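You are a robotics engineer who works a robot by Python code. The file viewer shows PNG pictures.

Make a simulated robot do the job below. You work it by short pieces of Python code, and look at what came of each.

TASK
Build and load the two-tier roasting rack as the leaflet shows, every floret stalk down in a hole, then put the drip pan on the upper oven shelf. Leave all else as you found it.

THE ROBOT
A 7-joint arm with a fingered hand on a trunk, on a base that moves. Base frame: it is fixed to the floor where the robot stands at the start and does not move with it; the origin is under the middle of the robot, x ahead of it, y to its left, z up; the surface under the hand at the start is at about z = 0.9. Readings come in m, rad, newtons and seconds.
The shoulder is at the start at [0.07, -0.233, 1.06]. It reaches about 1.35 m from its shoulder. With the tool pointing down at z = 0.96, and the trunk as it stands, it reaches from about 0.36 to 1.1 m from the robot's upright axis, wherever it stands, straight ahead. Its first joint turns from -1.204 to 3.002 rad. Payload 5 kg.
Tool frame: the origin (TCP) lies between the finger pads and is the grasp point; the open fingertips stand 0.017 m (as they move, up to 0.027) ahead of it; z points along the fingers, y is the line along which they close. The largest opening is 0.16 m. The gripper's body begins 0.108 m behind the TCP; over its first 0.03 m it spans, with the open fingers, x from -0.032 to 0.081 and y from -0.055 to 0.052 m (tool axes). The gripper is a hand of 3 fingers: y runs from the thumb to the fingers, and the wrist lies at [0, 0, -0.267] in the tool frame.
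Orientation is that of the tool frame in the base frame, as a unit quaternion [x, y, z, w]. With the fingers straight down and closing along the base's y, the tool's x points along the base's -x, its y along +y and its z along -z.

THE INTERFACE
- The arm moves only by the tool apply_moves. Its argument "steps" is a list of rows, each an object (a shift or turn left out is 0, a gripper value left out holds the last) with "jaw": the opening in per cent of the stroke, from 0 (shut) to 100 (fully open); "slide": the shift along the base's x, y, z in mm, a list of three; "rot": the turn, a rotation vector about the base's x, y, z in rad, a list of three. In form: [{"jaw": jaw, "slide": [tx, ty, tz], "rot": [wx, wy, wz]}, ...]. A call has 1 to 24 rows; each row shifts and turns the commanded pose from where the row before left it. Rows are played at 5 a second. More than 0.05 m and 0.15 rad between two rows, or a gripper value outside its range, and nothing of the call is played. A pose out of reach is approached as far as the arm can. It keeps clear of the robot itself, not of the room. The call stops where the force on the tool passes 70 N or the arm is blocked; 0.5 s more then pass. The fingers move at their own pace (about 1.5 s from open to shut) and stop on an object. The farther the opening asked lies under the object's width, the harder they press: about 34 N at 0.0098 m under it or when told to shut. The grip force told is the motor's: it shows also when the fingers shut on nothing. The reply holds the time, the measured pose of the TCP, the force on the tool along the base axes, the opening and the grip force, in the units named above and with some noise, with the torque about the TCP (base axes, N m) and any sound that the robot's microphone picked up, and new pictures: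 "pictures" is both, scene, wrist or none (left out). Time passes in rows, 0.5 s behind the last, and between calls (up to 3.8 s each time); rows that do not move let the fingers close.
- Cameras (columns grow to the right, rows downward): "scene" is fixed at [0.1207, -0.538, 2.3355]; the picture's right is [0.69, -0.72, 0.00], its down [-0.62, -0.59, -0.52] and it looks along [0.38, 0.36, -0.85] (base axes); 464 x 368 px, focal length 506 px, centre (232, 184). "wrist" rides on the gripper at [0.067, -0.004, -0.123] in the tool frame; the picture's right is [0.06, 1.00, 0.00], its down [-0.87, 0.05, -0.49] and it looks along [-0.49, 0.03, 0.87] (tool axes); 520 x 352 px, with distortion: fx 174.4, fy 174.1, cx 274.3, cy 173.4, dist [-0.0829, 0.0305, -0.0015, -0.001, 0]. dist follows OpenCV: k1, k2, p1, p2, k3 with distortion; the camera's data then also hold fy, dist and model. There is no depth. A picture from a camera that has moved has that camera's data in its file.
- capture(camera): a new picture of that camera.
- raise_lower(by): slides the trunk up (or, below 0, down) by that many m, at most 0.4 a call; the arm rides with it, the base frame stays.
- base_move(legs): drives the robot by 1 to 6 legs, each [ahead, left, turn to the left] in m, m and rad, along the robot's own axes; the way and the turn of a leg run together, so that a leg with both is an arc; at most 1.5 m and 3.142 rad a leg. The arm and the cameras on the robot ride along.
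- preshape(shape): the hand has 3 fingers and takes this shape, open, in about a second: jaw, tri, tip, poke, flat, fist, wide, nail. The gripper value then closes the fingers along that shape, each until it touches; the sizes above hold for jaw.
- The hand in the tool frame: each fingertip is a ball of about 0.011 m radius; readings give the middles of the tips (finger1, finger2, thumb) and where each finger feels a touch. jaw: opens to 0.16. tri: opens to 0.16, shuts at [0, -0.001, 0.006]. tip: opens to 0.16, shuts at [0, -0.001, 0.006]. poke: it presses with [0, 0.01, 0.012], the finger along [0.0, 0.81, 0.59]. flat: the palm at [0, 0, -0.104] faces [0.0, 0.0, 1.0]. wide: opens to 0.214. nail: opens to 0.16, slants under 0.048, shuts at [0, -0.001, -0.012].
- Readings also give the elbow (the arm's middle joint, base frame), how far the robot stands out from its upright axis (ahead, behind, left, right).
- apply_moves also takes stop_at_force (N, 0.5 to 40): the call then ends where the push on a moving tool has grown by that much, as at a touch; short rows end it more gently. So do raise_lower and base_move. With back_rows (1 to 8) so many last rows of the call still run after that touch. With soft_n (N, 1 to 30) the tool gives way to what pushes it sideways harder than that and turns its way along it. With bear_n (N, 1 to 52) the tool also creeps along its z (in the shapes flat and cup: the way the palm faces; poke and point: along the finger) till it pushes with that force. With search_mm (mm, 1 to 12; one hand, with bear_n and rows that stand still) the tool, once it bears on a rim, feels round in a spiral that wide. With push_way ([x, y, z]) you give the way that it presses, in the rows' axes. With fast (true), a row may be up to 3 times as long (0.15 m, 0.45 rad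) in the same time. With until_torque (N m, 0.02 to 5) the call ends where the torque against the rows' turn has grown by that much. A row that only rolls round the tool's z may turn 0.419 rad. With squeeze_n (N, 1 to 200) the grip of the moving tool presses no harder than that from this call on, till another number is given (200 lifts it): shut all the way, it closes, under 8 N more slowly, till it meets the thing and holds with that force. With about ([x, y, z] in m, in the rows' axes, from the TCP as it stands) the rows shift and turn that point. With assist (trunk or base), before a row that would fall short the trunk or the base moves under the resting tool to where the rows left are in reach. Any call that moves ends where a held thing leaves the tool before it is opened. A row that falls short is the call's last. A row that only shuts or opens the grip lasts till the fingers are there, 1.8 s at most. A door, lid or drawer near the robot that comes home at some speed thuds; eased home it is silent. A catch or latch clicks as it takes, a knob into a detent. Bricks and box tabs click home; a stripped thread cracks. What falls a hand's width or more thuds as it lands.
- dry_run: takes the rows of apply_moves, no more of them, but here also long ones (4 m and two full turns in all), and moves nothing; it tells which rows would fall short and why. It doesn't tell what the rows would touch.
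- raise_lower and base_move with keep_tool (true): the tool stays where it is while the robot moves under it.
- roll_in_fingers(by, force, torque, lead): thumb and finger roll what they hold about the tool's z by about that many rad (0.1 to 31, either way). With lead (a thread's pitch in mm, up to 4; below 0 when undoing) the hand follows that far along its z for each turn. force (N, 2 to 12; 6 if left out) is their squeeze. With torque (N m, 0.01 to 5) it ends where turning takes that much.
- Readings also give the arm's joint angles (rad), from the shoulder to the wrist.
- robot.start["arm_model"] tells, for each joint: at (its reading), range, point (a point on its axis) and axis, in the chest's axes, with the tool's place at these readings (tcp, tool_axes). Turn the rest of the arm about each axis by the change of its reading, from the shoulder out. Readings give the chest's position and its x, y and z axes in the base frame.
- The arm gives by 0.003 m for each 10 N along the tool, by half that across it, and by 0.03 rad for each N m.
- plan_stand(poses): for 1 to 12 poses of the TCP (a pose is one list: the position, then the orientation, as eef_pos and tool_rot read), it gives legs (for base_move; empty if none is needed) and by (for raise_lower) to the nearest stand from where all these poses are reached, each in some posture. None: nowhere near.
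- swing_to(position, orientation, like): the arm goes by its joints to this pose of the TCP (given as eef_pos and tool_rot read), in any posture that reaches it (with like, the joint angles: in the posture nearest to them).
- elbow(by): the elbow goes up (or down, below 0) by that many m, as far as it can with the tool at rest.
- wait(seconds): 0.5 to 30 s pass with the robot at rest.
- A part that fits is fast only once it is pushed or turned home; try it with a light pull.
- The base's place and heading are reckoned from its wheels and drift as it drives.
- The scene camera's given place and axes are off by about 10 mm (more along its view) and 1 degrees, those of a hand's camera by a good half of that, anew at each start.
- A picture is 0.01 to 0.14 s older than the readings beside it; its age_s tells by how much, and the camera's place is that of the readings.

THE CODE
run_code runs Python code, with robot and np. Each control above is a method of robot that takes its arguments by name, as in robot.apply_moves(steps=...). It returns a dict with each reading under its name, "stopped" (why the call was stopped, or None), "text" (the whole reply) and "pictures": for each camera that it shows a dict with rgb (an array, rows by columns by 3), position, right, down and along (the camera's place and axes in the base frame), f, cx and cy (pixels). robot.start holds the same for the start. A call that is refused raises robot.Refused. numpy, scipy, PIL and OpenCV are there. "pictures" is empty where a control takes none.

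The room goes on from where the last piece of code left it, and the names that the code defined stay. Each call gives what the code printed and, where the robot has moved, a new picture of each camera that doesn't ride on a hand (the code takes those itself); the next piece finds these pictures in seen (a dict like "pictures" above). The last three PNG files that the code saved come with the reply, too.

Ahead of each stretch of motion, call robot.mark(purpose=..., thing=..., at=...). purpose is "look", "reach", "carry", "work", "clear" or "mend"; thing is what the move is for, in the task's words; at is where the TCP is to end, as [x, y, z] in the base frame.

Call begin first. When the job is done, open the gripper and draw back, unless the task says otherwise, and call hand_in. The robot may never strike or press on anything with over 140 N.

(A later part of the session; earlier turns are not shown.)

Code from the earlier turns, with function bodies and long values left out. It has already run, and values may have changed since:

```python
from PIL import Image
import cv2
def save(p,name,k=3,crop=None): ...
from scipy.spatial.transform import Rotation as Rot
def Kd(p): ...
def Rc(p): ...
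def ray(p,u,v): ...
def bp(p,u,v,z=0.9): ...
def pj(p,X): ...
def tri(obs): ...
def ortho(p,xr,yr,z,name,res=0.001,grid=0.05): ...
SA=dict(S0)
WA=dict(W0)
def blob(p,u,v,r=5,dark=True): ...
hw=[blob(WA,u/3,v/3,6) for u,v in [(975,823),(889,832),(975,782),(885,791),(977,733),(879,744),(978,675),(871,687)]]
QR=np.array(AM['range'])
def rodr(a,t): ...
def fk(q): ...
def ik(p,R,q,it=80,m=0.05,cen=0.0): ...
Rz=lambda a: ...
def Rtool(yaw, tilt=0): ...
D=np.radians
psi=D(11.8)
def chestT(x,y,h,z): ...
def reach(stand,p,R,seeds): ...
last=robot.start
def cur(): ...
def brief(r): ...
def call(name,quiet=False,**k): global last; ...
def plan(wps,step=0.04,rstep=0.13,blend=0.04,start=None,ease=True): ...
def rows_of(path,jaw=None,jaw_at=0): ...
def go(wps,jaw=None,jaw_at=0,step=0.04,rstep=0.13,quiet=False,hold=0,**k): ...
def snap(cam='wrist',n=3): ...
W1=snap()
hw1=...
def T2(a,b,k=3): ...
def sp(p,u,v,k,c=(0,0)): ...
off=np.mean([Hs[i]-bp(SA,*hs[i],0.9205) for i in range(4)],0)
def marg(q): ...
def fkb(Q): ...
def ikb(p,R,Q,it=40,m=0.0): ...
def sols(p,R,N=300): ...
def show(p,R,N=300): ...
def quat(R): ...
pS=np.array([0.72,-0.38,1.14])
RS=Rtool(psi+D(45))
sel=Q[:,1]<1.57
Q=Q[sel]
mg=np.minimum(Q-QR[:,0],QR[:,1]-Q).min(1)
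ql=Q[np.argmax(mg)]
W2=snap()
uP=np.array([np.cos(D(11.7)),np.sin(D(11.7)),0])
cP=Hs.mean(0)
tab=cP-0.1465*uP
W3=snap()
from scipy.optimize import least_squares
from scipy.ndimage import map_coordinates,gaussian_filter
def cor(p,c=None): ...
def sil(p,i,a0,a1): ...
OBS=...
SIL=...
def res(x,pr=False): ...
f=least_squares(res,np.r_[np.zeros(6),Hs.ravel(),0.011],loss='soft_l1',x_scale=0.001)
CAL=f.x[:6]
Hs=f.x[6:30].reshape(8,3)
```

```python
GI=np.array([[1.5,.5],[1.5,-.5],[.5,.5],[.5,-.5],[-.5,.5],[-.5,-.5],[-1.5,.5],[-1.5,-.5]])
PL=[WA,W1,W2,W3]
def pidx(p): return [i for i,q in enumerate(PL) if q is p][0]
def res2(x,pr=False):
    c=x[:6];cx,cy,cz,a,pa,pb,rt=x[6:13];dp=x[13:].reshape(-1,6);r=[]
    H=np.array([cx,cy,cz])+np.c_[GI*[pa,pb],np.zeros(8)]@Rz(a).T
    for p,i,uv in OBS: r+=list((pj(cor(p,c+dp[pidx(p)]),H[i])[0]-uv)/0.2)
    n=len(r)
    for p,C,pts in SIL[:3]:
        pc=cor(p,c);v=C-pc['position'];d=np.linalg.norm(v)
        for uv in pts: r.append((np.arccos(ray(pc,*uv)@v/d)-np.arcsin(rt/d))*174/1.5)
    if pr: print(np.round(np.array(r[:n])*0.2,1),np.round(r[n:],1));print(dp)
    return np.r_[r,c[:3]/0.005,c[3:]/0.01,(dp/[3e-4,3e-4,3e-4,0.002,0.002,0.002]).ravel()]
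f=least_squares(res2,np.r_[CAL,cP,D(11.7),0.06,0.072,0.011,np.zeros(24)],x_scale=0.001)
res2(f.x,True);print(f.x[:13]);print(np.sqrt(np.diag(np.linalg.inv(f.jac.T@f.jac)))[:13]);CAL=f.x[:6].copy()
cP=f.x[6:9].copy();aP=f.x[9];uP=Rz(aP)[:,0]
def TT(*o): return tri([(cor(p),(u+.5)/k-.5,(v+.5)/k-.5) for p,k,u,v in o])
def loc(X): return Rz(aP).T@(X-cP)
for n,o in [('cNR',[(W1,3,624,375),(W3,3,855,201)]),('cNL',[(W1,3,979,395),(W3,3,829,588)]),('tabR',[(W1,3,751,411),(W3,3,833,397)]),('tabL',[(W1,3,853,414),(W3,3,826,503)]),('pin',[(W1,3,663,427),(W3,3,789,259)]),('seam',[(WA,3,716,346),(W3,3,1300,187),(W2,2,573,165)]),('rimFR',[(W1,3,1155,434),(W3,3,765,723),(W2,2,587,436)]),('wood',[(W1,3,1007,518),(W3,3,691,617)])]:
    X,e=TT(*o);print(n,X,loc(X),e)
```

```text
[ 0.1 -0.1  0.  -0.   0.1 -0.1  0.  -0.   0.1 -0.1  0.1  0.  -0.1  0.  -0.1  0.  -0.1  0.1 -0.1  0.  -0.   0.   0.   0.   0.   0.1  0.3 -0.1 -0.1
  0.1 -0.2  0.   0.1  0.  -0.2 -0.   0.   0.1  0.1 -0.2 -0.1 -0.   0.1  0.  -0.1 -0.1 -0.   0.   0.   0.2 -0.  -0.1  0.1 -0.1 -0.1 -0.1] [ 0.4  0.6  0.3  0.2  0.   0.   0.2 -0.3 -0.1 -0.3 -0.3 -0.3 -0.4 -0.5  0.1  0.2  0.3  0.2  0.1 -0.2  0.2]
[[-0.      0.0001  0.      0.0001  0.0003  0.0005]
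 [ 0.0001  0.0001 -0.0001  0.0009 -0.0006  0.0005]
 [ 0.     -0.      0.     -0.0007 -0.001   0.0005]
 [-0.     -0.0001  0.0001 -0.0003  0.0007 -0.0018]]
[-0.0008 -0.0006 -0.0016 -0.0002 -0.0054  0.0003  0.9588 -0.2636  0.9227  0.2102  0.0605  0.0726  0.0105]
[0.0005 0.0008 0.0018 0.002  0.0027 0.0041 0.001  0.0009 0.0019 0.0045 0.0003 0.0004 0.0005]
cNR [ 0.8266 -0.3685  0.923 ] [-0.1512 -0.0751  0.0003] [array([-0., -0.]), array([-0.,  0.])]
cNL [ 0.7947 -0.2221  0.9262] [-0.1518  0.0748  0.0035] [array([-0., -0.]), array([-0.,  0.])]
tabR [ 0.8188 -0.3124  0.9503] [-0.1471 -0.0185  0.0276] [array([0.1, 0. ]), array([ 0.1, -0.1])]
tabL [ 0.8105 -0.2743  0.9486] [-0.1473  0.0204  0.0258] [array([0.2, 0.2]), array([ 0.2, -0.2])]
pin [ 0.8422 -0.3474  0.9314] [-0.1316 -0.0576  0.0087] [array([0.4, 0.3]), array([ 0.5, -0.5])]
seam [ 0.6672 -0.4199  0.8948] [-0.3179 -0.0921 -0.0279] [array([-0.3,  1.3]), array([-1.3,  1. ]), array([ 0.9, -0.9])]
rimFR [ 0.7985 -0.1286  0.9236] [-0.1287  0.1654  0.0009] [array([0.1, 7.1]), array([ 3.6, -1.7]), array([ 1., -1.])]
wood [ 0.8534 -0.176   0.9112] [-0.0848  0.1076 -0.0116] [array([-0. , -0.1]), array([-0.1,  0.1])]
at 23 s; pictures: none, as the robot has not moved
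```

```python
E=[(W1,sp(0,u,v,7,(350,0)),'R') for u,v in [(690,10),(560,260),(420,600),(275,945)]]+[(W1,sp(0,u,v,7,(350,0)),'F') for u,v in [(480,1128),(800,1158),(1180,1188)]]
E+=[(W3,sp(0,u,v,3),k) for u,v,k in [(800,724,'R'),(1000,729,'R'),(763,760,'F'),(757,900,'F'),(1040,778,'N'),(975,905,'N')]]
E+=[(WA,sp(0,u,v,3),k) for u,v,k in [(1240,375,'R'),(1225,425,'R'),(1300,352,'N'),(1550,333,'N'),(1380,603,'F'),(1550,590,'F')]]
def rp(x):
    r=[]
    for p,uv,k in E:
        l=Rz(x[2]).T@(bp(cor(p),*uv,x[3])-[x[0],x[1],0])
        r.append({'R':l[1]+0.158,'F':l[0]-x[4],'N':l[0]+x[4]}[k])
    return np.array(r)*1000
f=least_squares(rp,[0.7,0,0.16,0.93,0.082]);print(f.x,np.degrees(f.x[2]),np.round(f.fun,1))
PAN=f.x.copy()
def overlay(p,segs,name,k=3,crop=None,pts=None):
    im=Image.fromarray(np.asarray(p['rgb']).astype('uint8'));c=crop or (0,0,im.width,im.height)
    im=np.array(im.crop(c).resize((int((c[2]-c[0])*k),int((c[3]-c[1])*k)),Image.LANCZOS))
    pc=cor(p) if 'dist' in p else p
    for s in segs:
        s=np.array(s);d=np.concatenate([np.linspace(a,b,12) for a,b in zip(s[:-1],s[1:])])
        uv=(pj(pc,d)-c[:2]+0.5)*k-0.5
        for a,b in zip(uv[:-1],uv[1:]):
            if np.abs(np.r_[a,b]).max()<4000: cv2.line(im,tuple(int(round(t)) for t in a),tuple(int(round(t)) for t in b),(0,255,0),1)
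    if pts is not None:
        for a in (pj(pc,np.array(pts))-c[:2]+0.5)*k-0.5:
            if np.abs(a).max()<4000: cv2.drawMarker(im,tuple(int(round(t)) for t in a),(255,0,255),0,10,1)
    if name: Image.fromarray(im).save(name)
    return im
def rect(c,a,hx,hy,z): return [np.array([c[0],c[1],z])+Rz(a)@[sx*hx,sy*hy,0] for sx,sy in [(1,1),(1,-1),(-1,-1),(-1,1),(1,1)]]
segs=[rect(PAN,PAN[2],PAN[4],0.158,PAN[3]),rect(PAN,PAN[2],PAN[4],0.158,0.895)]
overlay(W3,segs,'w.png',7,(230,205,380,335));overlay(W2,segs,'w2.png',8,(210,160,390,310))
```

```text
[0.6987 0.0033 0.1765 0.9331 0.0805] 10.11328958745317 [ 0.1 -1.   0.1 -0.6  0.   0.5  1.2  2.9  0.4  0.   0.1  0.5 -0.1 -0.5 -1.4 -3.   2.6 -0.9 -0.9]
at 23 s; pictures: w.png, w2.png
```

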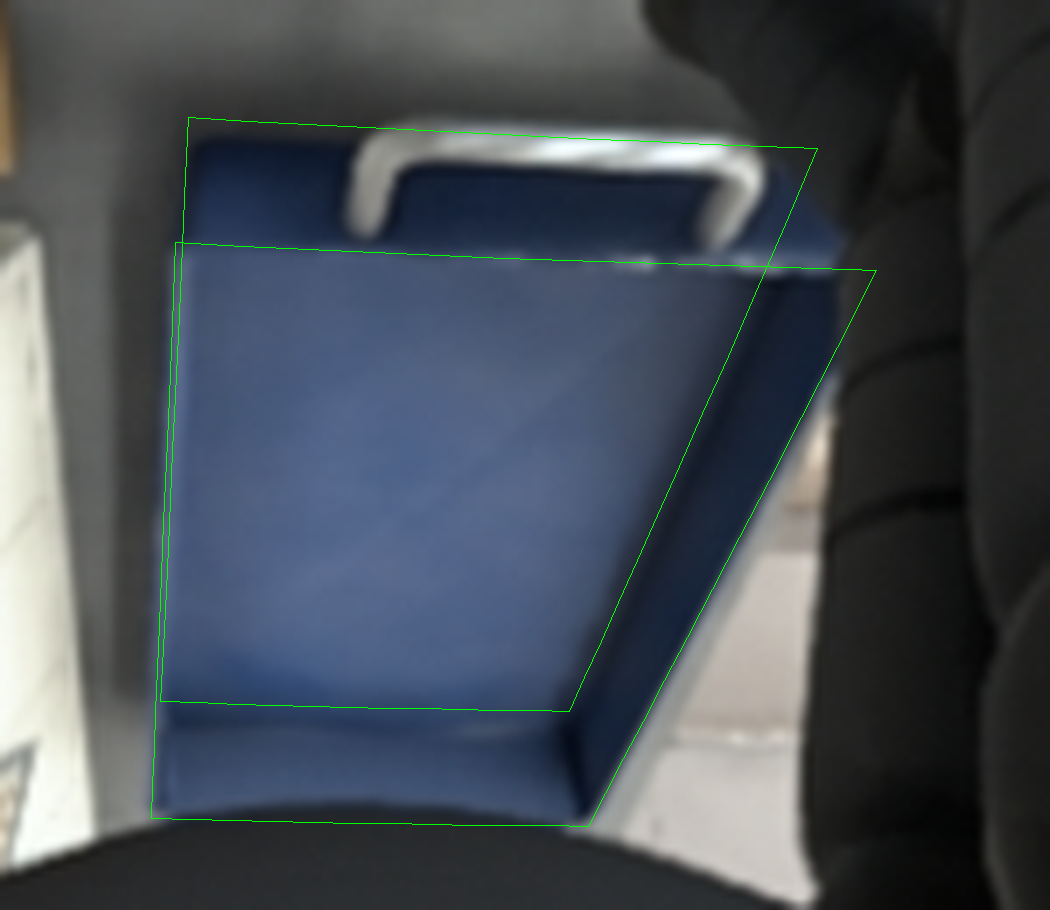

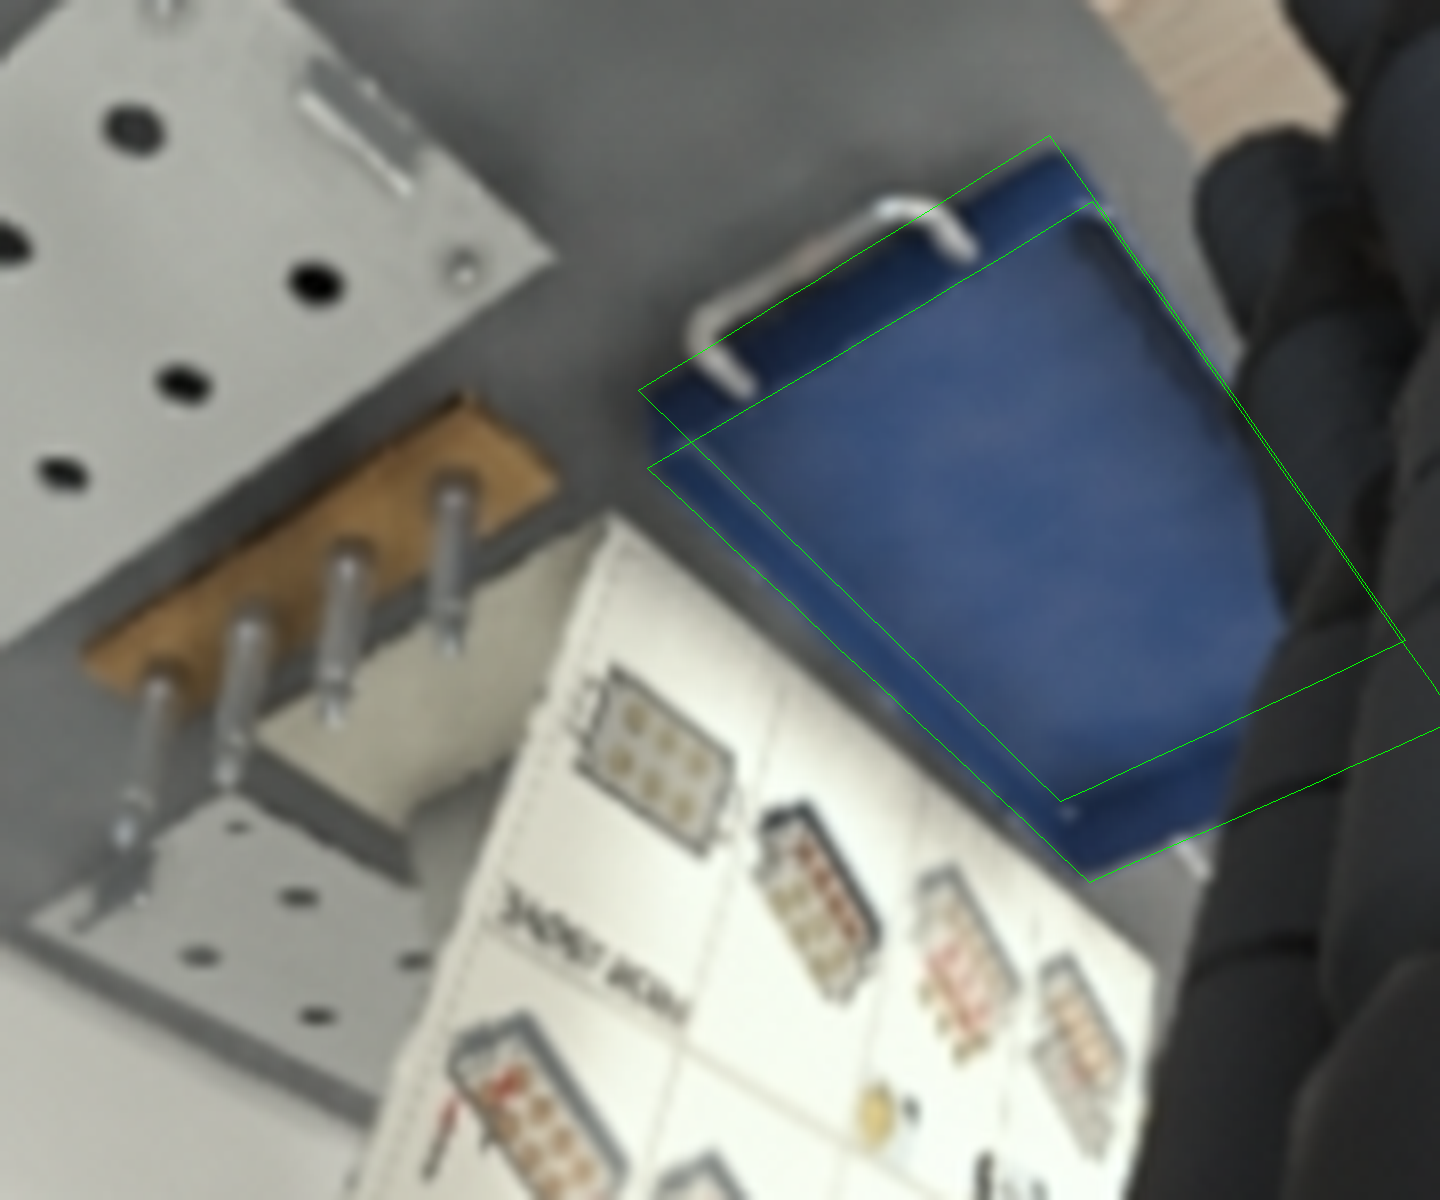

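```python
vP=Rz(aP)[:,1];th=D(12)
RG=Rot.from_rotvec(-th*vP).as_matrix()@Rtool(aP+D(90))
G=cP-0.147*uP+[0,0,0.0145];pG=G-RG@[0,-0.001,0.0055]
go([(pG,RG)],step=0.025,jaw=18)
r=call('apply_moves',steps=[{'jaw':0},{'jaw':0},{'jaw':0},{'jaw':0}])
W4=snap()
robot.mark(purpose='carry',thing='lower rack plate',at=[0.673,0.148,0.945])
go([(cur()[0]+[0,0,0.03],None)],step=0.012,hold=3)
W5=snap();print(last['fingertips'])
im=np.vstack([overlay(W4,[],None,2),overlay(W5,[],None,2)]);Image.fromarray(im).save('w.png')
```

```text
t 25.0 pos [0.8149, -0.2942, 0.9415] F [-0.1, -0.3, 0.5] M [0.05, -0.03, 0.01] open 0.0293 grip 0.0 q [ 1.84  0.76 -2.18  1.81 -0.97 -0.07 -0.78] stopped None
  > joints allow a turn about the tool's z of: [3.84, -2.269]
t 26.7 pos [0.8139, -0.295, 0.9388] F [1.4, 1.0, 0.4] M [-0.02, 0.18, 0.0] open 0.0007 grip 34.2 q [ 1.84  0.76 -2.18  1.8  -0.97 -0.06 -0.78] stopped None
  > mean force: [0.18, -0.19, 0.43]
  > touch: [[0.0152, 0.0029, 0.0086], [-0.0156, 0.0033, 0.0089], [0.0005, -0.0029, 0.0025]]
  > joints allow a turn about the tool's z of: [3.84, -2.269]
t 29.2 pos [0.8127, -0.2934, 0.9703] F [0.2, 1.0, -2.3] M [-0.12, 0.53, 0.0] open 0.0005 grip 34.6 q [ 1.87  0.78 -2.16  1.82 -1.01 -0.04 -0.77] stopped None
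  > mean force: [-0.01, 0.0, -3.69]
  > touch: [[0.0163, 0.006, 0.0152], [-0.0154, 0.0055, 0.0151], [0.0002, -0.0036, 0.0016]]
  > joints allow a turn about the tool's z of: [3.84, -2.269]
[[0.0147, 0.01, 0.0055], [-0.0158, 0.0101, 0.0061], [0.0004, -0.0121, 0.0054]]
at 29 s; pictures: scene, w.png
```

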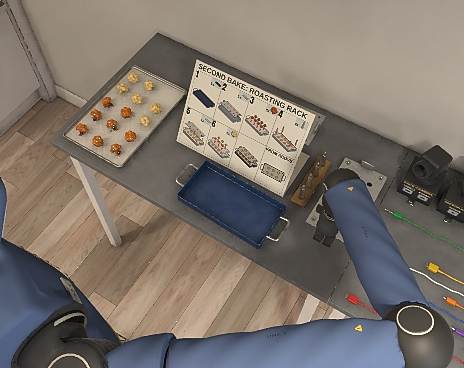

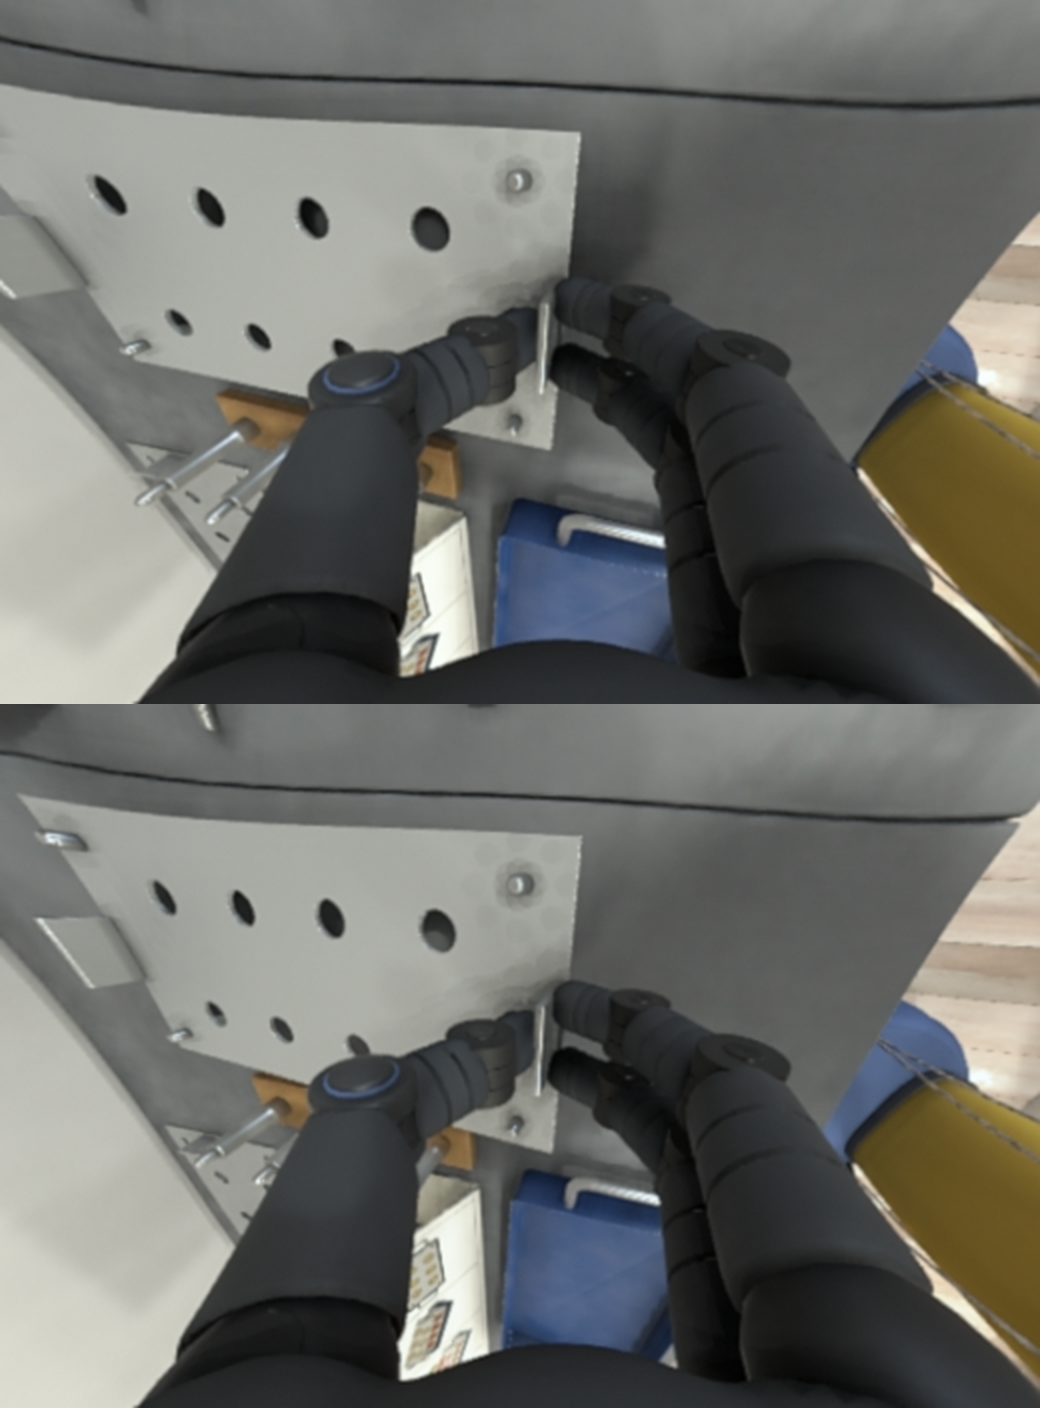

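```python
HL=np.c_[GI*[0.0603,0.0724],np.zeros(8)]
def fitpose(p,obs,c,R,w=None):
    pc=cor(p)
    def r(x):
        Rr=Rot.from_rotvec(x[3:]).as_matrix()@R
        return np.concatenate([pj(pc,x[:3]+Rr@np.array(X))[0]-uv for X,uv in obs])
    f=least_squares(r,np.r_[c,0,0,0],x_scale=0.001)
    return f.x[:3],Rot.from_rotvec(f.x[3:]).as_matrix()@R,np.round(f.fun,1)
def eul(R): return np.round(Rot.from_matrix(R).as_euler('ZYX',degrees=True),1)
o4=[(HL[i],blob(W4,u/2,v/2,r)) for i,u,v,r in [(7,430,228,14),(5,313,218,13),(3,210,208,13),(1,109,195,13),(2,259,337,9),(0,179,322,9)]]+[((-0.151,-0.075,0),(290.2,65.6)),((-0.151,0.075,0),(276,224.5))]
c4,R4,e=fitpose(W4,o4,cP,Rz(aP));print(c4,eul(R4),e)
o5=[(HL[i],blob(W5,u/2,(v-704)/2,r)) for i,u,v,r in [(7,438,930,14),(5,331,918,13),(3,243,908,12),(1,164,898,11),(2,282,1029,9),(0,217,1014,8)]]+[((-0.151,-0.075,0),(290.8,65.6)),((-0.151,0.075,0),(277,224))]
c5,R5,e=fitpose(W5,o5,cP,Rz(aP));print(c5,eul(R5),e)
print(R5.T@(W5['tcp']+W5['tips']@W5['R'].T-c5).T)
```

```text
[ 0.9596 -0.2643  0.9249] [12.2  0.1  0.7] [-0.   0.3  0.2 -0.  -0.2 -0.3  0.  -0.4 -0.2  0.3  0.4  0.7  0.2 -0.1 -0.5 -0.2]
[ 0.958  -0.2634  0.9409] [12.2  4.9  0.7] [ 0.   0.7  0.1 -0.4 -0.  -0.2 -0.1 -0.4  0.1  0.3  0.5  1.   0.4 -0.4 -1.  -0.3]
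[[-0.1583 -0.1583 -0.1372]
 [-0.0131  0.0174  0.0013]
 [ 0.0084  0.0075  0.0149]]
at 29 s; pictures: none, as the robot has not moved
```

```python
HR=W5['R'].T@R5;Hp=W5['R'].T@(c5-W5['tcp'])   # plate in tool
def tool_for(c,R,Hp,HR):
    Rt=R@HR.T;return np.array(c)-Rt@Hp,Rt
def tabpose(t,a,z,pitch=0):
    R=Rz(a)@Rot.from_rotvec([0,pitch,0]).as_matrix()
    return tool_for(np.array([t[0],t[1],z])+R@[0.147,0,0],R,Hp,HR)
aE=PAN[2]-D(90);tE=np.array([PAN[0],PAN[1],0])-0.147*Rz(aE)[:,0]
wps=[tabpose((0.79,-0.297),aP,0.98),tabpose((0.735,-0.26),aP-D(30),0.985),tabpose((0.705,-0.13),aP-D(75),0.985),tabpose((0.69,0.0),aE,0.985),tabpose(tE,aE,0.98)]
path=plan(wps,0.03,0.11)
for p,R,s in path[::3]:
    c=p+R@Hp;Rp=R@HR;print(np.round([(c+Rp@[sx*.151,sy*.075,0])[:2] for sx,sy in[(-1,1),(1,1),(1,-1)]],2).ravel())
print(len(path))
d=robot.dry_run(steps=rows_of(plan(wps,0.05,0.2)));print(d['text'])
go(wps,step=0.03,rstep=0.11,hold=2)
W6=snap()
segs=[rect(PAN,PAN[2],PAN[4],0.158,PAN[3])]
overlay(W6,segs,'w.png',3)
```

```text
[ 0.8  -0.22  1.09 -0.16  1.12 -0.3 ]
[ 0.77 -0.21  1.07 -0.19  1.08 -0.34]
[ 0.76 -0.19  1.05 -0.26  1.01 -0.41]
[ 0.76 -0.15  1.02 -0.32  0.94 -0.44]
[ 0.77 -0.11  0.96 -0.35  0.84 -0.44]
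[ 0.77 -0.07  0.89 -0.34  0.75 -0.4 ]
[ 0.76  0.01  0.82 -0.29  0.68 -0.32]
[ 0.75  0.09  0.81 -0.2   0.66 -0.23]
[ 0.75  0.17  0.8  -0.13  0.65 -0.16]
25
every row is in reach
fingertips at the last pose, as now bent (base frame): [[0.659, 0.156, 0.989], [0.689, 0.161, 0.988], [0.677, 0.138, 0.996]]
t 36.4 pos [0.6763, 0.1506, 0.9976] F [-0.8, 0.5, -3.8] M [0.54, 0.08, -0.03] open 0.0004 grip 33.1 q [ 1.93 -0.16 -2.12  1.63 -1.26  0.33  1.52] stopped None
  > mean force: [0.32, 0.17, -3.86]
  > touch: [[0.0163, 0.0056, 0.0146], [-0.0148, 0.006, 0.0149], [-0.0002, -0.0037, 0.002]]
  > joints allow a turn about the tool's z of: [1.571, -2.618]
at 36 s; pictures: scene, w.png
```

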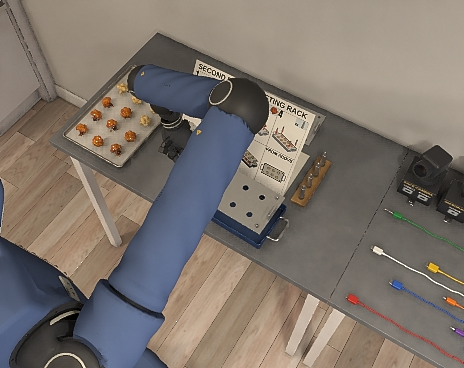

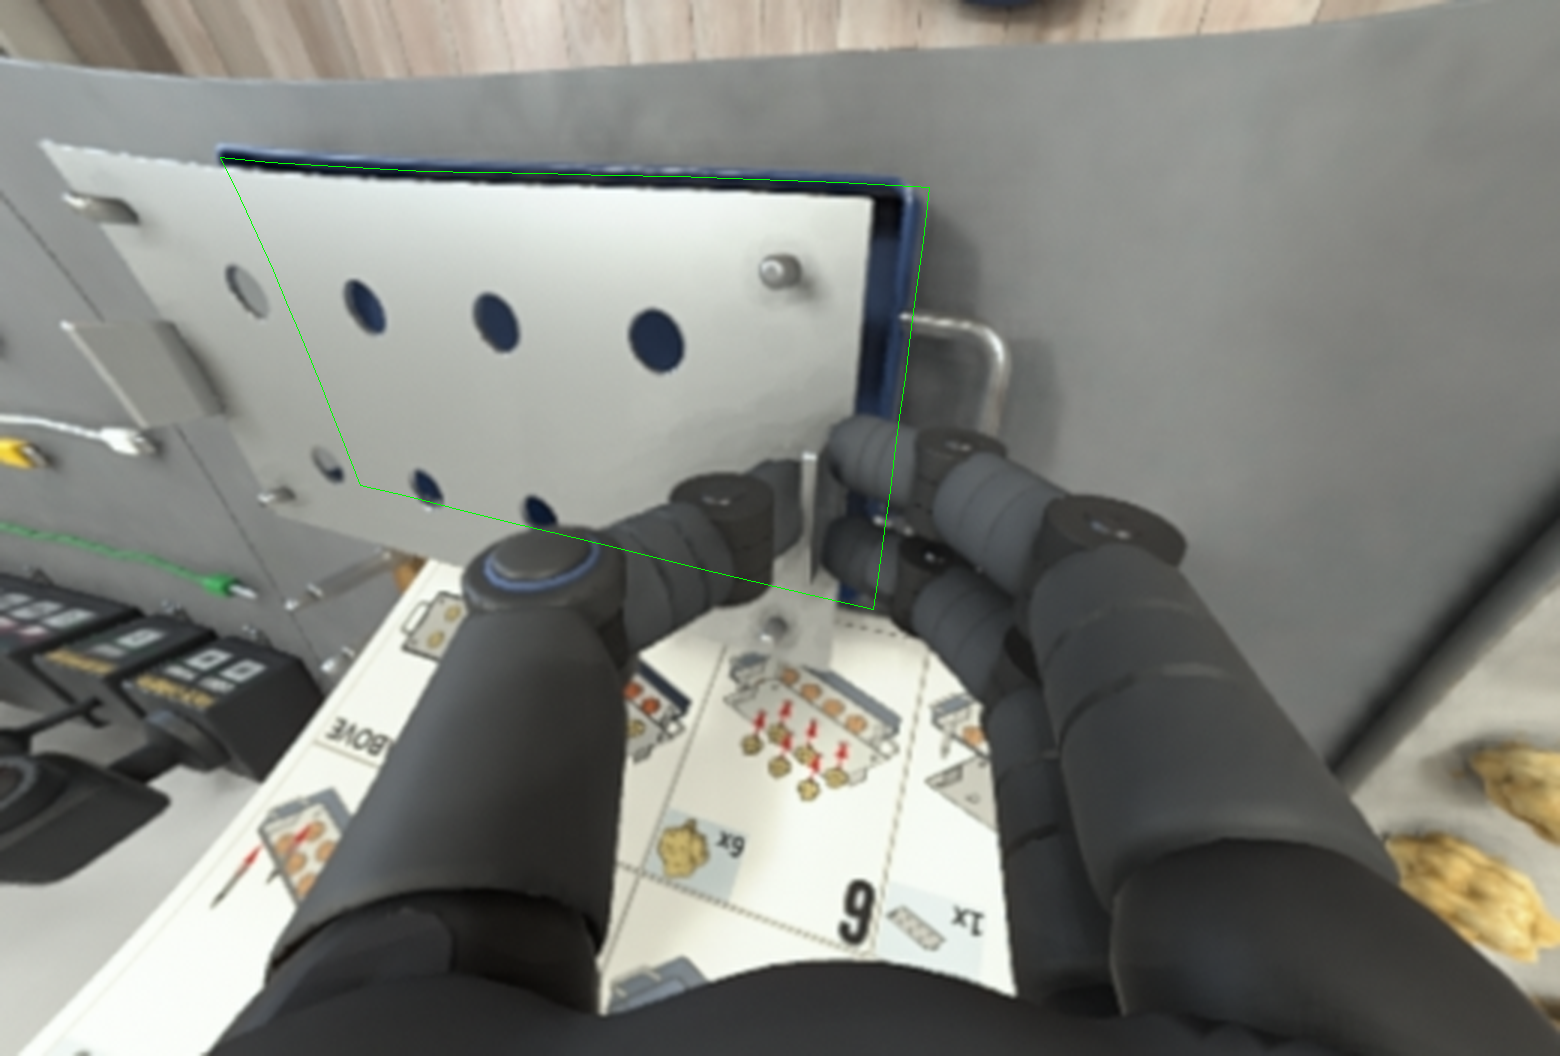

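```python
E2=E+[(W6,sp(0,u,v,3),k) for u,v,k in [(230,149,'N'),(450,162,'N'),(665,168,'N'),(890,183,'N'),(908,215,'L'),(901,300,'L'),(890,405,'L'),(219,152,'R')]]
def rp(x):
    r=[]
    for p,uv,k in E2:
        l=Rz(x[2]).T@(bp(cor(p),*uv,x[3])-[x[0],x[1],0])
        r.append({'R':l[1]+x[5],'L':l[1]-x[5],'F':l[0]-x[4],'N':l[0]+x[4]}[k])
    return np.array(r)*1000
f=least_squares(rp,[0.7,0,0.16,0.93,0.082,0.155],loss='soft_l1');print(f.x,np.degrees(f.x[2]),np.round(f.fun,1));PAN=f.x.copy()
o6=[(HL[i],blob(W6,u/3,v/3,r)) for i,u,v,r in [(7,657,341,14),(5,497,322,13),(3,365,307,12),(2,427,488,9)]]+[((-0.151,-0.075,0),sp(0,874,198,3)),((0.151,-0.075,0),sp(0,38,141,3))]
c6,R6,e=fitpose(W6,o6,W6['tcp']+W6['R']@Hp,W6['R']@HR);print(c6,eul(R6),e)
print(W6['tcp']+W6['R']@Hp,eul(W6['R']@HR))
pl=[c6+R6@[sx*.151,sy*.075,0] for sx,sy in [(1,1),(1,-1),(-1,-1),(-1,1),(1,1)]]
overlay(W6,[rect(PAN,PAN[2],PAN[4],PAN[5],PAN[3]),pl],'w.png',4.5,(0,30,345,230))
```

```text
[0.6985 0.0009 0.1746 0.9325 0.0815 0.1555] 10.003571889506135 [ 0.3 -0.8  0.4 -0.2  0.2  0.5  1.   3.6  0.9 -0.  -0.3  1.7  0.9 -0.3 -1.2 -1.   4.4 -0.6 -0.7 -1.4 -1.6 -1.1  0.7 -0.9  0.1  0.8 -0.3]
[0.7003 0.0042 0.9808] [-80.    0.4  -0.9] [ 0.1 -0.  -0.1 -0.1  0.1  0.1  0.1  0.3 -0.1 -0.   0.  -0.2]
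[0.7004 0.0022 0.9808] [-80.1   0.1  -0.1]
at 36 s; pictures: w.png
```

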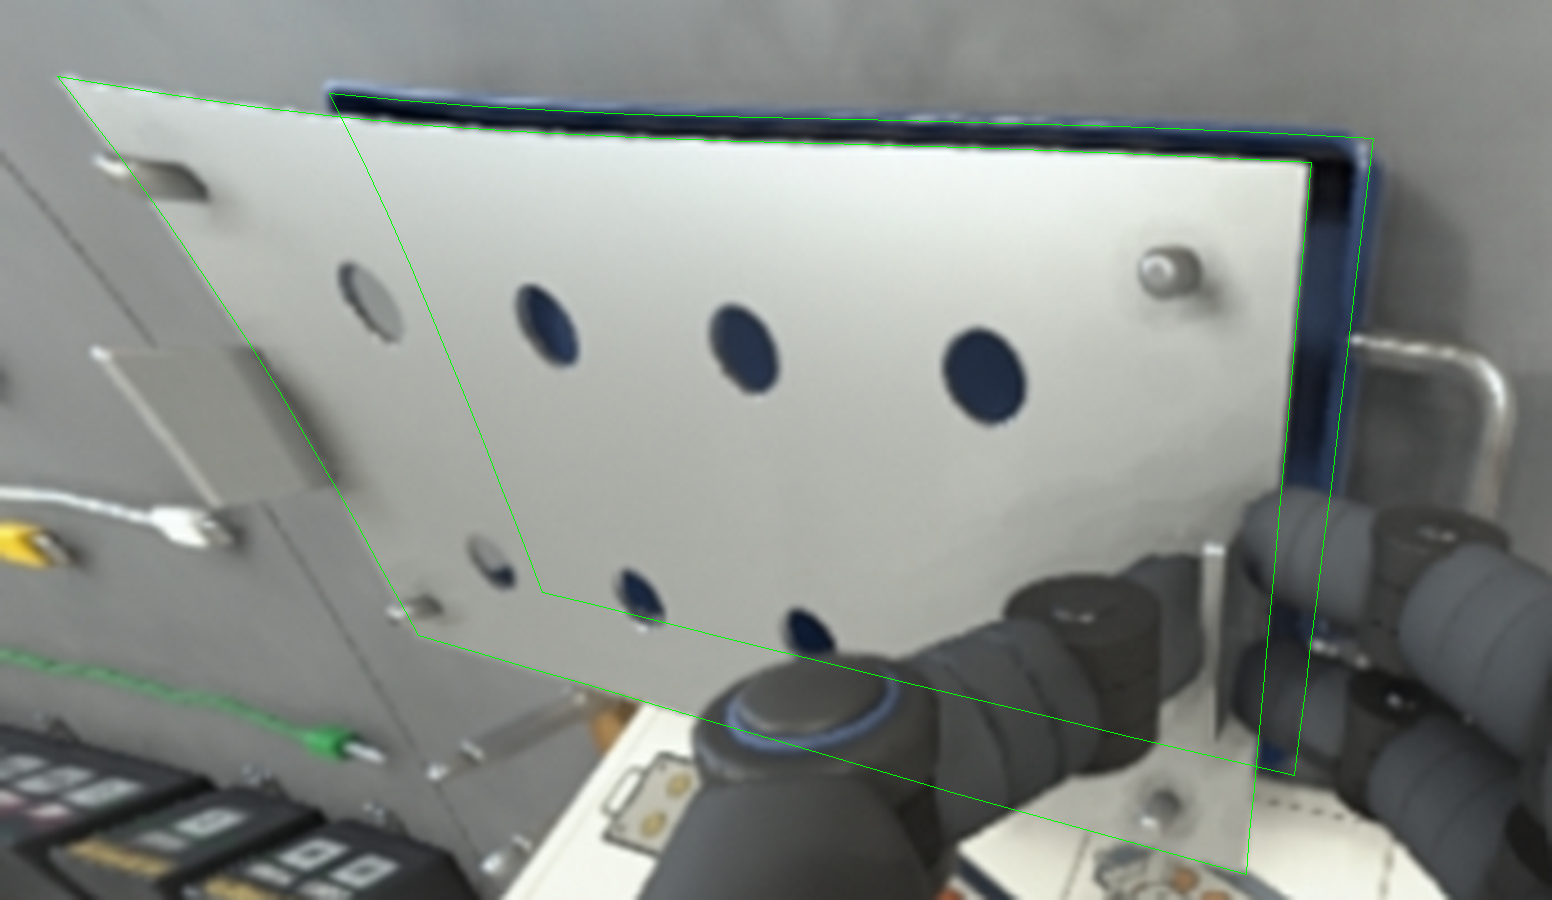

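```python
HR=W6['R'].T@R6;Hp=W6['R'].T@(c6-W6['tcp'])
aE=PAN[2]-D(90);tE=np.array([0.6975,0.0008,0])-0.147*Rz(aE)[:,0]
go([tabpose(tE,aE,0.962,D(0.8)),tabpose(tE,aE,0.946,D(1.5))],step=0.012,stop_at_force=5)
r=go([tabpose(tE,aE,0.933,D(1.8))],step=0.003,stop_at_force=4,hold=2)
W7=snap();p,R=cur();print(p+R@Hp,eul(R@HR))
overlay(W7,[rect(PAN,PAN[2],PAN[4],PAN[5],PAN[3])],'w.png',4.5,(0,30,345,230))
```

```text
t 38.4 pos [0.6724, 0.1488, 0.9601] F [-1.4, 0.6, -3.9] M [0.58, 0.12, -0.01] open 0.0004 grip 34.1 q [ 1.88 -0.16 -2.14  1.64 -1.23  0.27  1.55] stopped None
  > touch: [[0.0161, 0.0065, 0.0145], [-0.0148, 0.0068, 0.0156], [-0.0002, -0.0035, 0.0018]]
  > joints allow a turn about the tool's z of: [1.396, -2.793]
t 40.0 pos [0.674, 0.1453, 0.9526] F [0.0, 0.0, -3.0] M [0.57, 0.07, 0.01] open 0.0003 grip 34.3 q [ 1.88 -0.16 -2.15  1.64 -1.21  0.26  1.54] stopped stopped in row 6: the force on the tool changed by as much as was asked; the commanded pose now lies on the row's line, as far along as the tool got
  > touch: [[0.0162, 0.006, 0.0145], [-0.0142, 0.0076, 0.0156], [0.0006, -0.0038, 0.0019]]
  > joints allow a turn about the tool's z of: [1.396, -2.967]
  > stopped in row 6: the force on the tool changed by as much as was asked; the commanded pose now lies on the row's line, as far along as the tool got
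[ 0.6987 -0.0006  0.9326] [-79.7   1.6  -0.1]
at 40 s; pictures: scene, w.png
```

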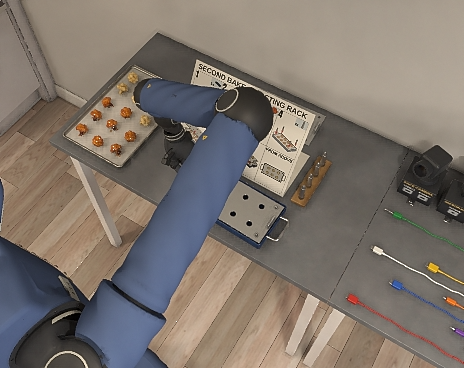

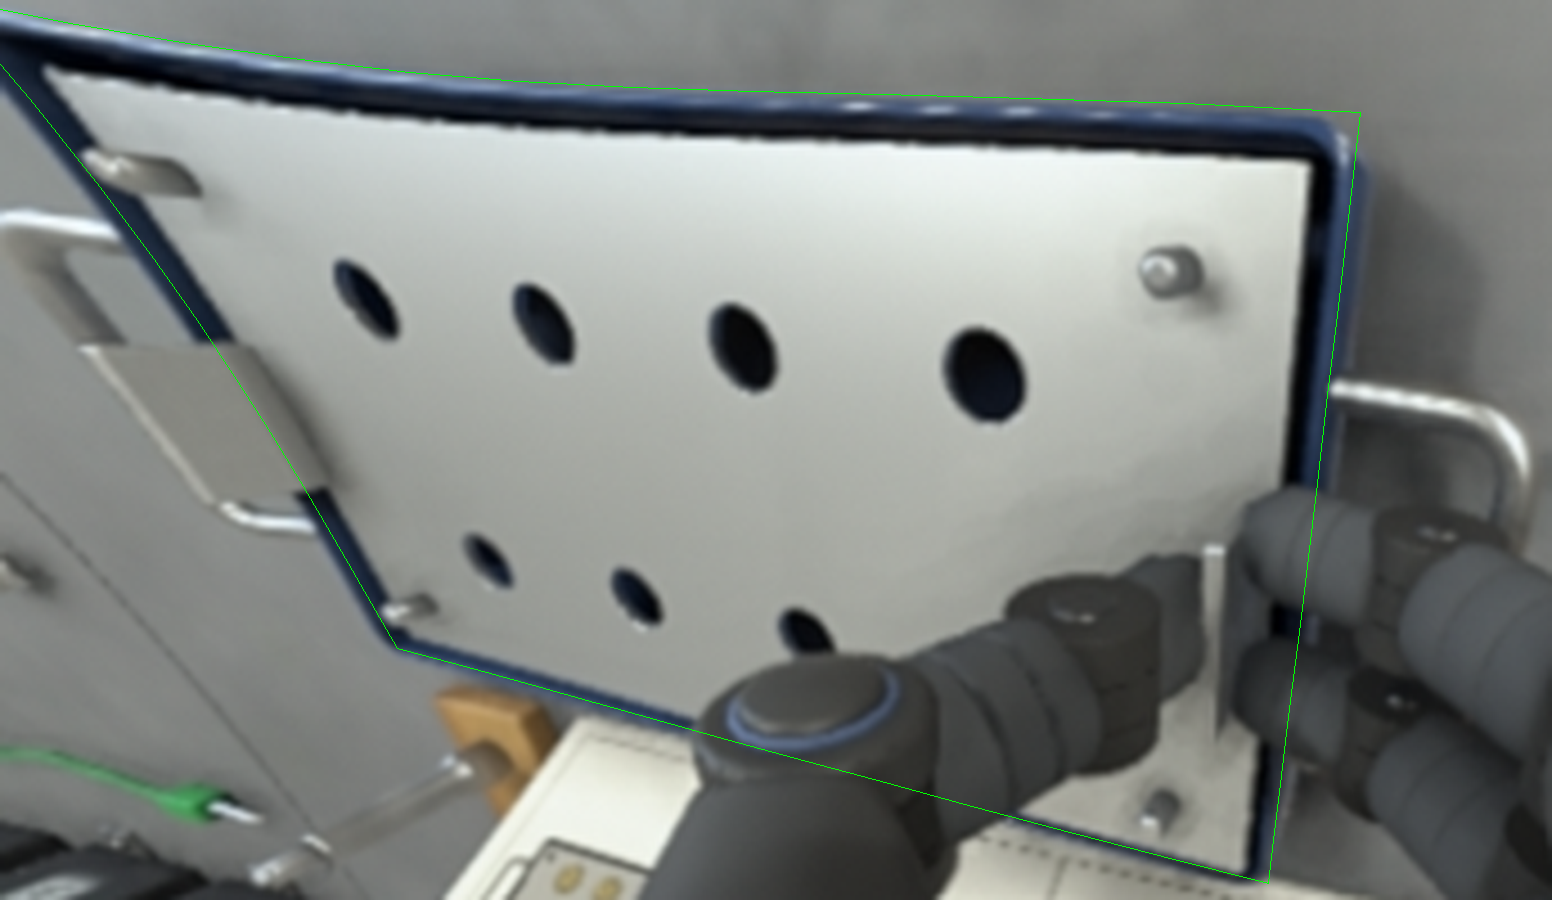

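```python
p,R=cur();ax=Rz(aE)[:,1]
go([(p+[0,0,-0.001],Rot.from_rotvec(ax*D(1.5)).as_matrix()@R)],rstep=0.012,hold=2)
robot.mark(purpose='clear',thing='lower rack plate',at=[0.66,0.17,1.03])
call('apply_moves',steps=[{'jaw':3},{'jaw':5},{'jaw':8},{'jaw':14},{'jaw':14}])
p,R=cur()
go([(p+[0,0.002,0.035],None),([0.66,0.17,1.04],Rtool(PAN[2]))],step=0.025,jaw=38,jaw_at=1)
W8=snap();overlay(W8,[rect(PAN,PAN[2],PAN[4],PAN[5],PAN[3])],'w.png',3)
```

```text
t 41.3 pos [0.6738, 0.1451, 0.9523] F [-0.8, 0.3, -0.2] M [0.42, 0.06, -0.01] open 0.0004 grip 33.8 q [ 1.87 -0.13 -2.14  1.66 -1.19  0.24  1.54] stopped None
  > mean force: [-1.27, -0.26, 0.03]
  > touch: [[0.0158, 0.0055, 0.0143], [-0.0124, 0.0079, 0.015], [0.0, -0.0028, 0.002]]
  > joints allow a turn about the tool's z of: [1.571, -2.967]
t 43.5 pos [0.6739, 0.1461, 0.9507] F [-0.2, 0.2, 0.1] M [0.0, 0.01, -0.04] open 0.023 grip 0.0 q [ 1.87 -0.13 -2.14  1.65 -1.19  0.24  1.54] stopped None
  > mean force: [-0.35, -1.2, 2.49]
  > joints allow a turn about the tool's z of: [1.571, -2.967]
t 44.9 pos [0.6583, 0.1695, 1.0404] F [0.4, 0.2, 0.4] M [0.05, 0.0, -0.01] open 0.06 grip 0.0 q [ 1.93  0.04 -1.99  1.79 -1.1   0.26  1.56] stopped None
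  > joints allow a turn about the tool's z of: [1.571, -4.887]
at 45 s; pictures: scene, w.png
```

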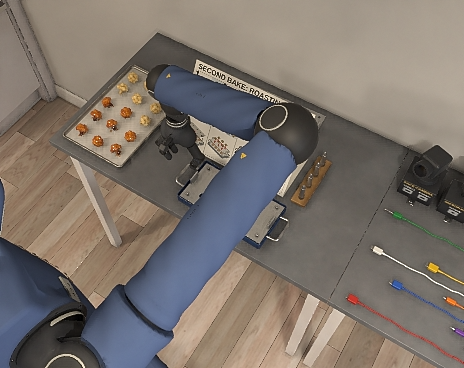

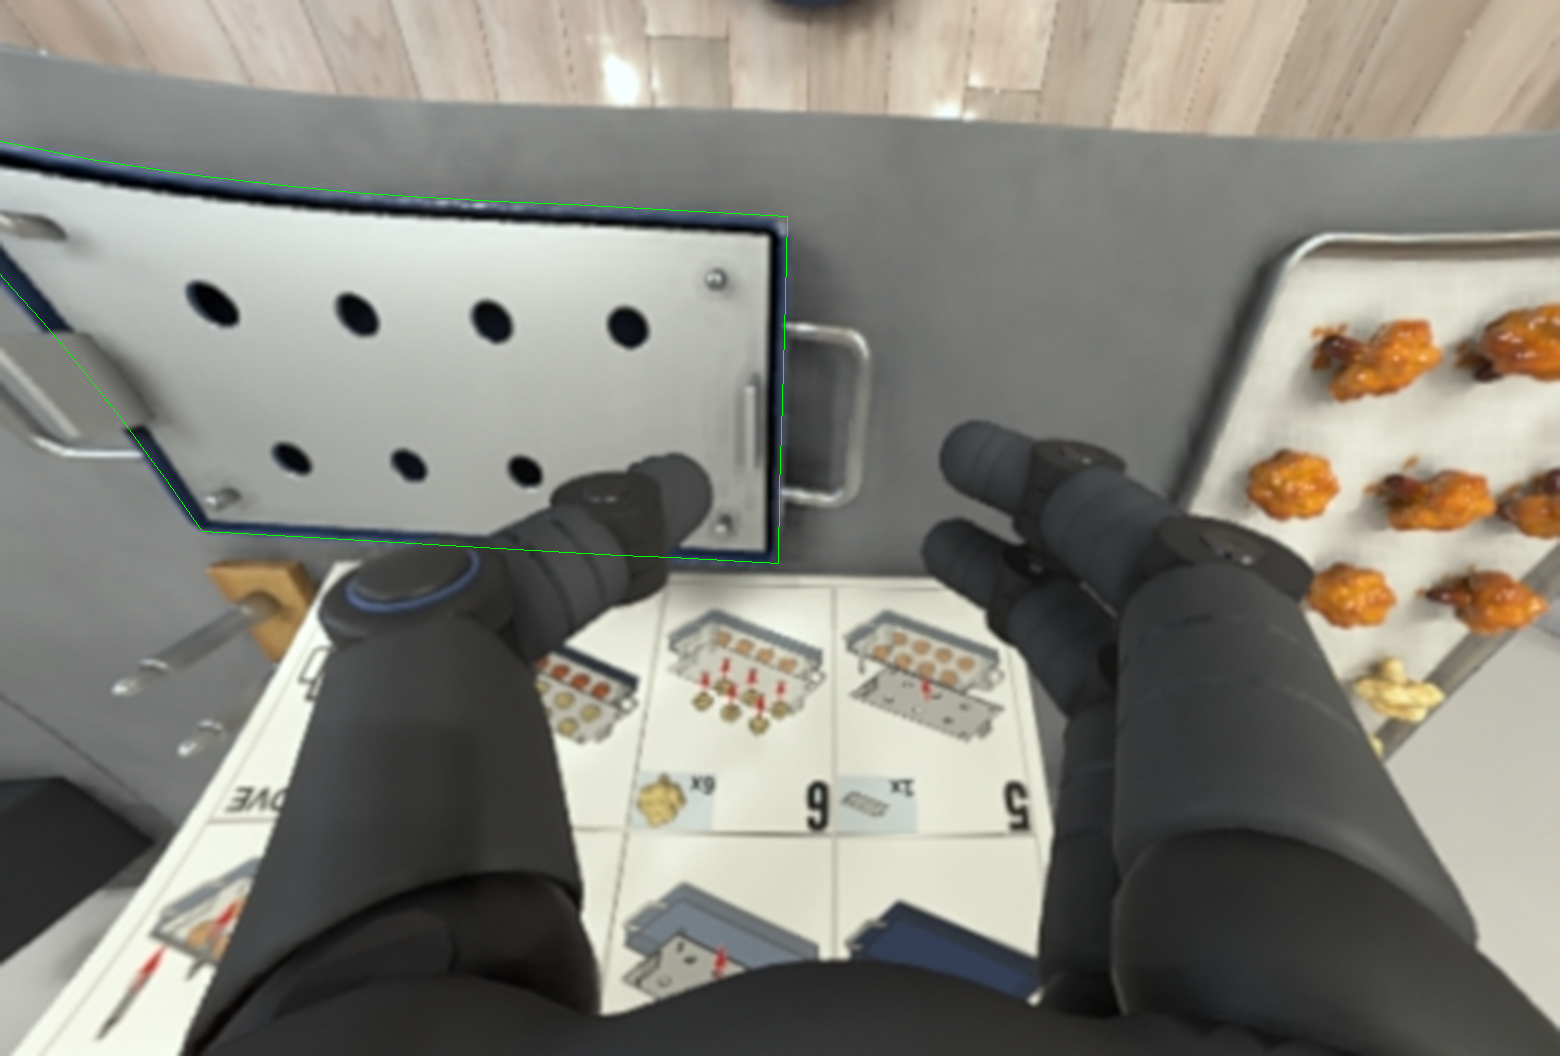

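```python
o8=[(HL[i],blob(W8,u/3,v/3,r)) for i,u,v,r in [(7,628,327,10),(5,492,321,10),(3,357,314,11),(1,213,304,12),(4,525,471,8),(2,409,465,8),(0,292,459,9)]]+[((-0.151,-0.075,0),sp(0,772,234,3)),((-0.151,0.075,0),sp(0,768,552,3))]
cL,RL,e=fitpose(W8,o8,np.array([0.698,0,0.925]),Rz(aE));print(cL,eul(RL),e)
save(W8,'w.png',8,(390,70,520,260))
SO=dict(SA);SO['position']=SA['position']+off
a=ortho(SO,(0.48,0.92),(0.36,0.72),0.918,None,res=0.0005);b=ortho(cor(W8),(0.48,0.92),(0.36,0.72),0.918,None,res=0.0005)
Image.fromarray(np.hstack([a,b])).save('o.png')
```

```text
[ 0.6992 -0.0005  0.9299] [-79.9   0.7  -0. ] [ 0.4 -0.2 -0.  -0.3 -0.2 -0.3 -0.  -0.2  0.2  0.4  0.1  0.2  0.3  0.3 -0.2  0.1 -0.4  0. ]
at 45 s; pictures: w.png, o.png
```

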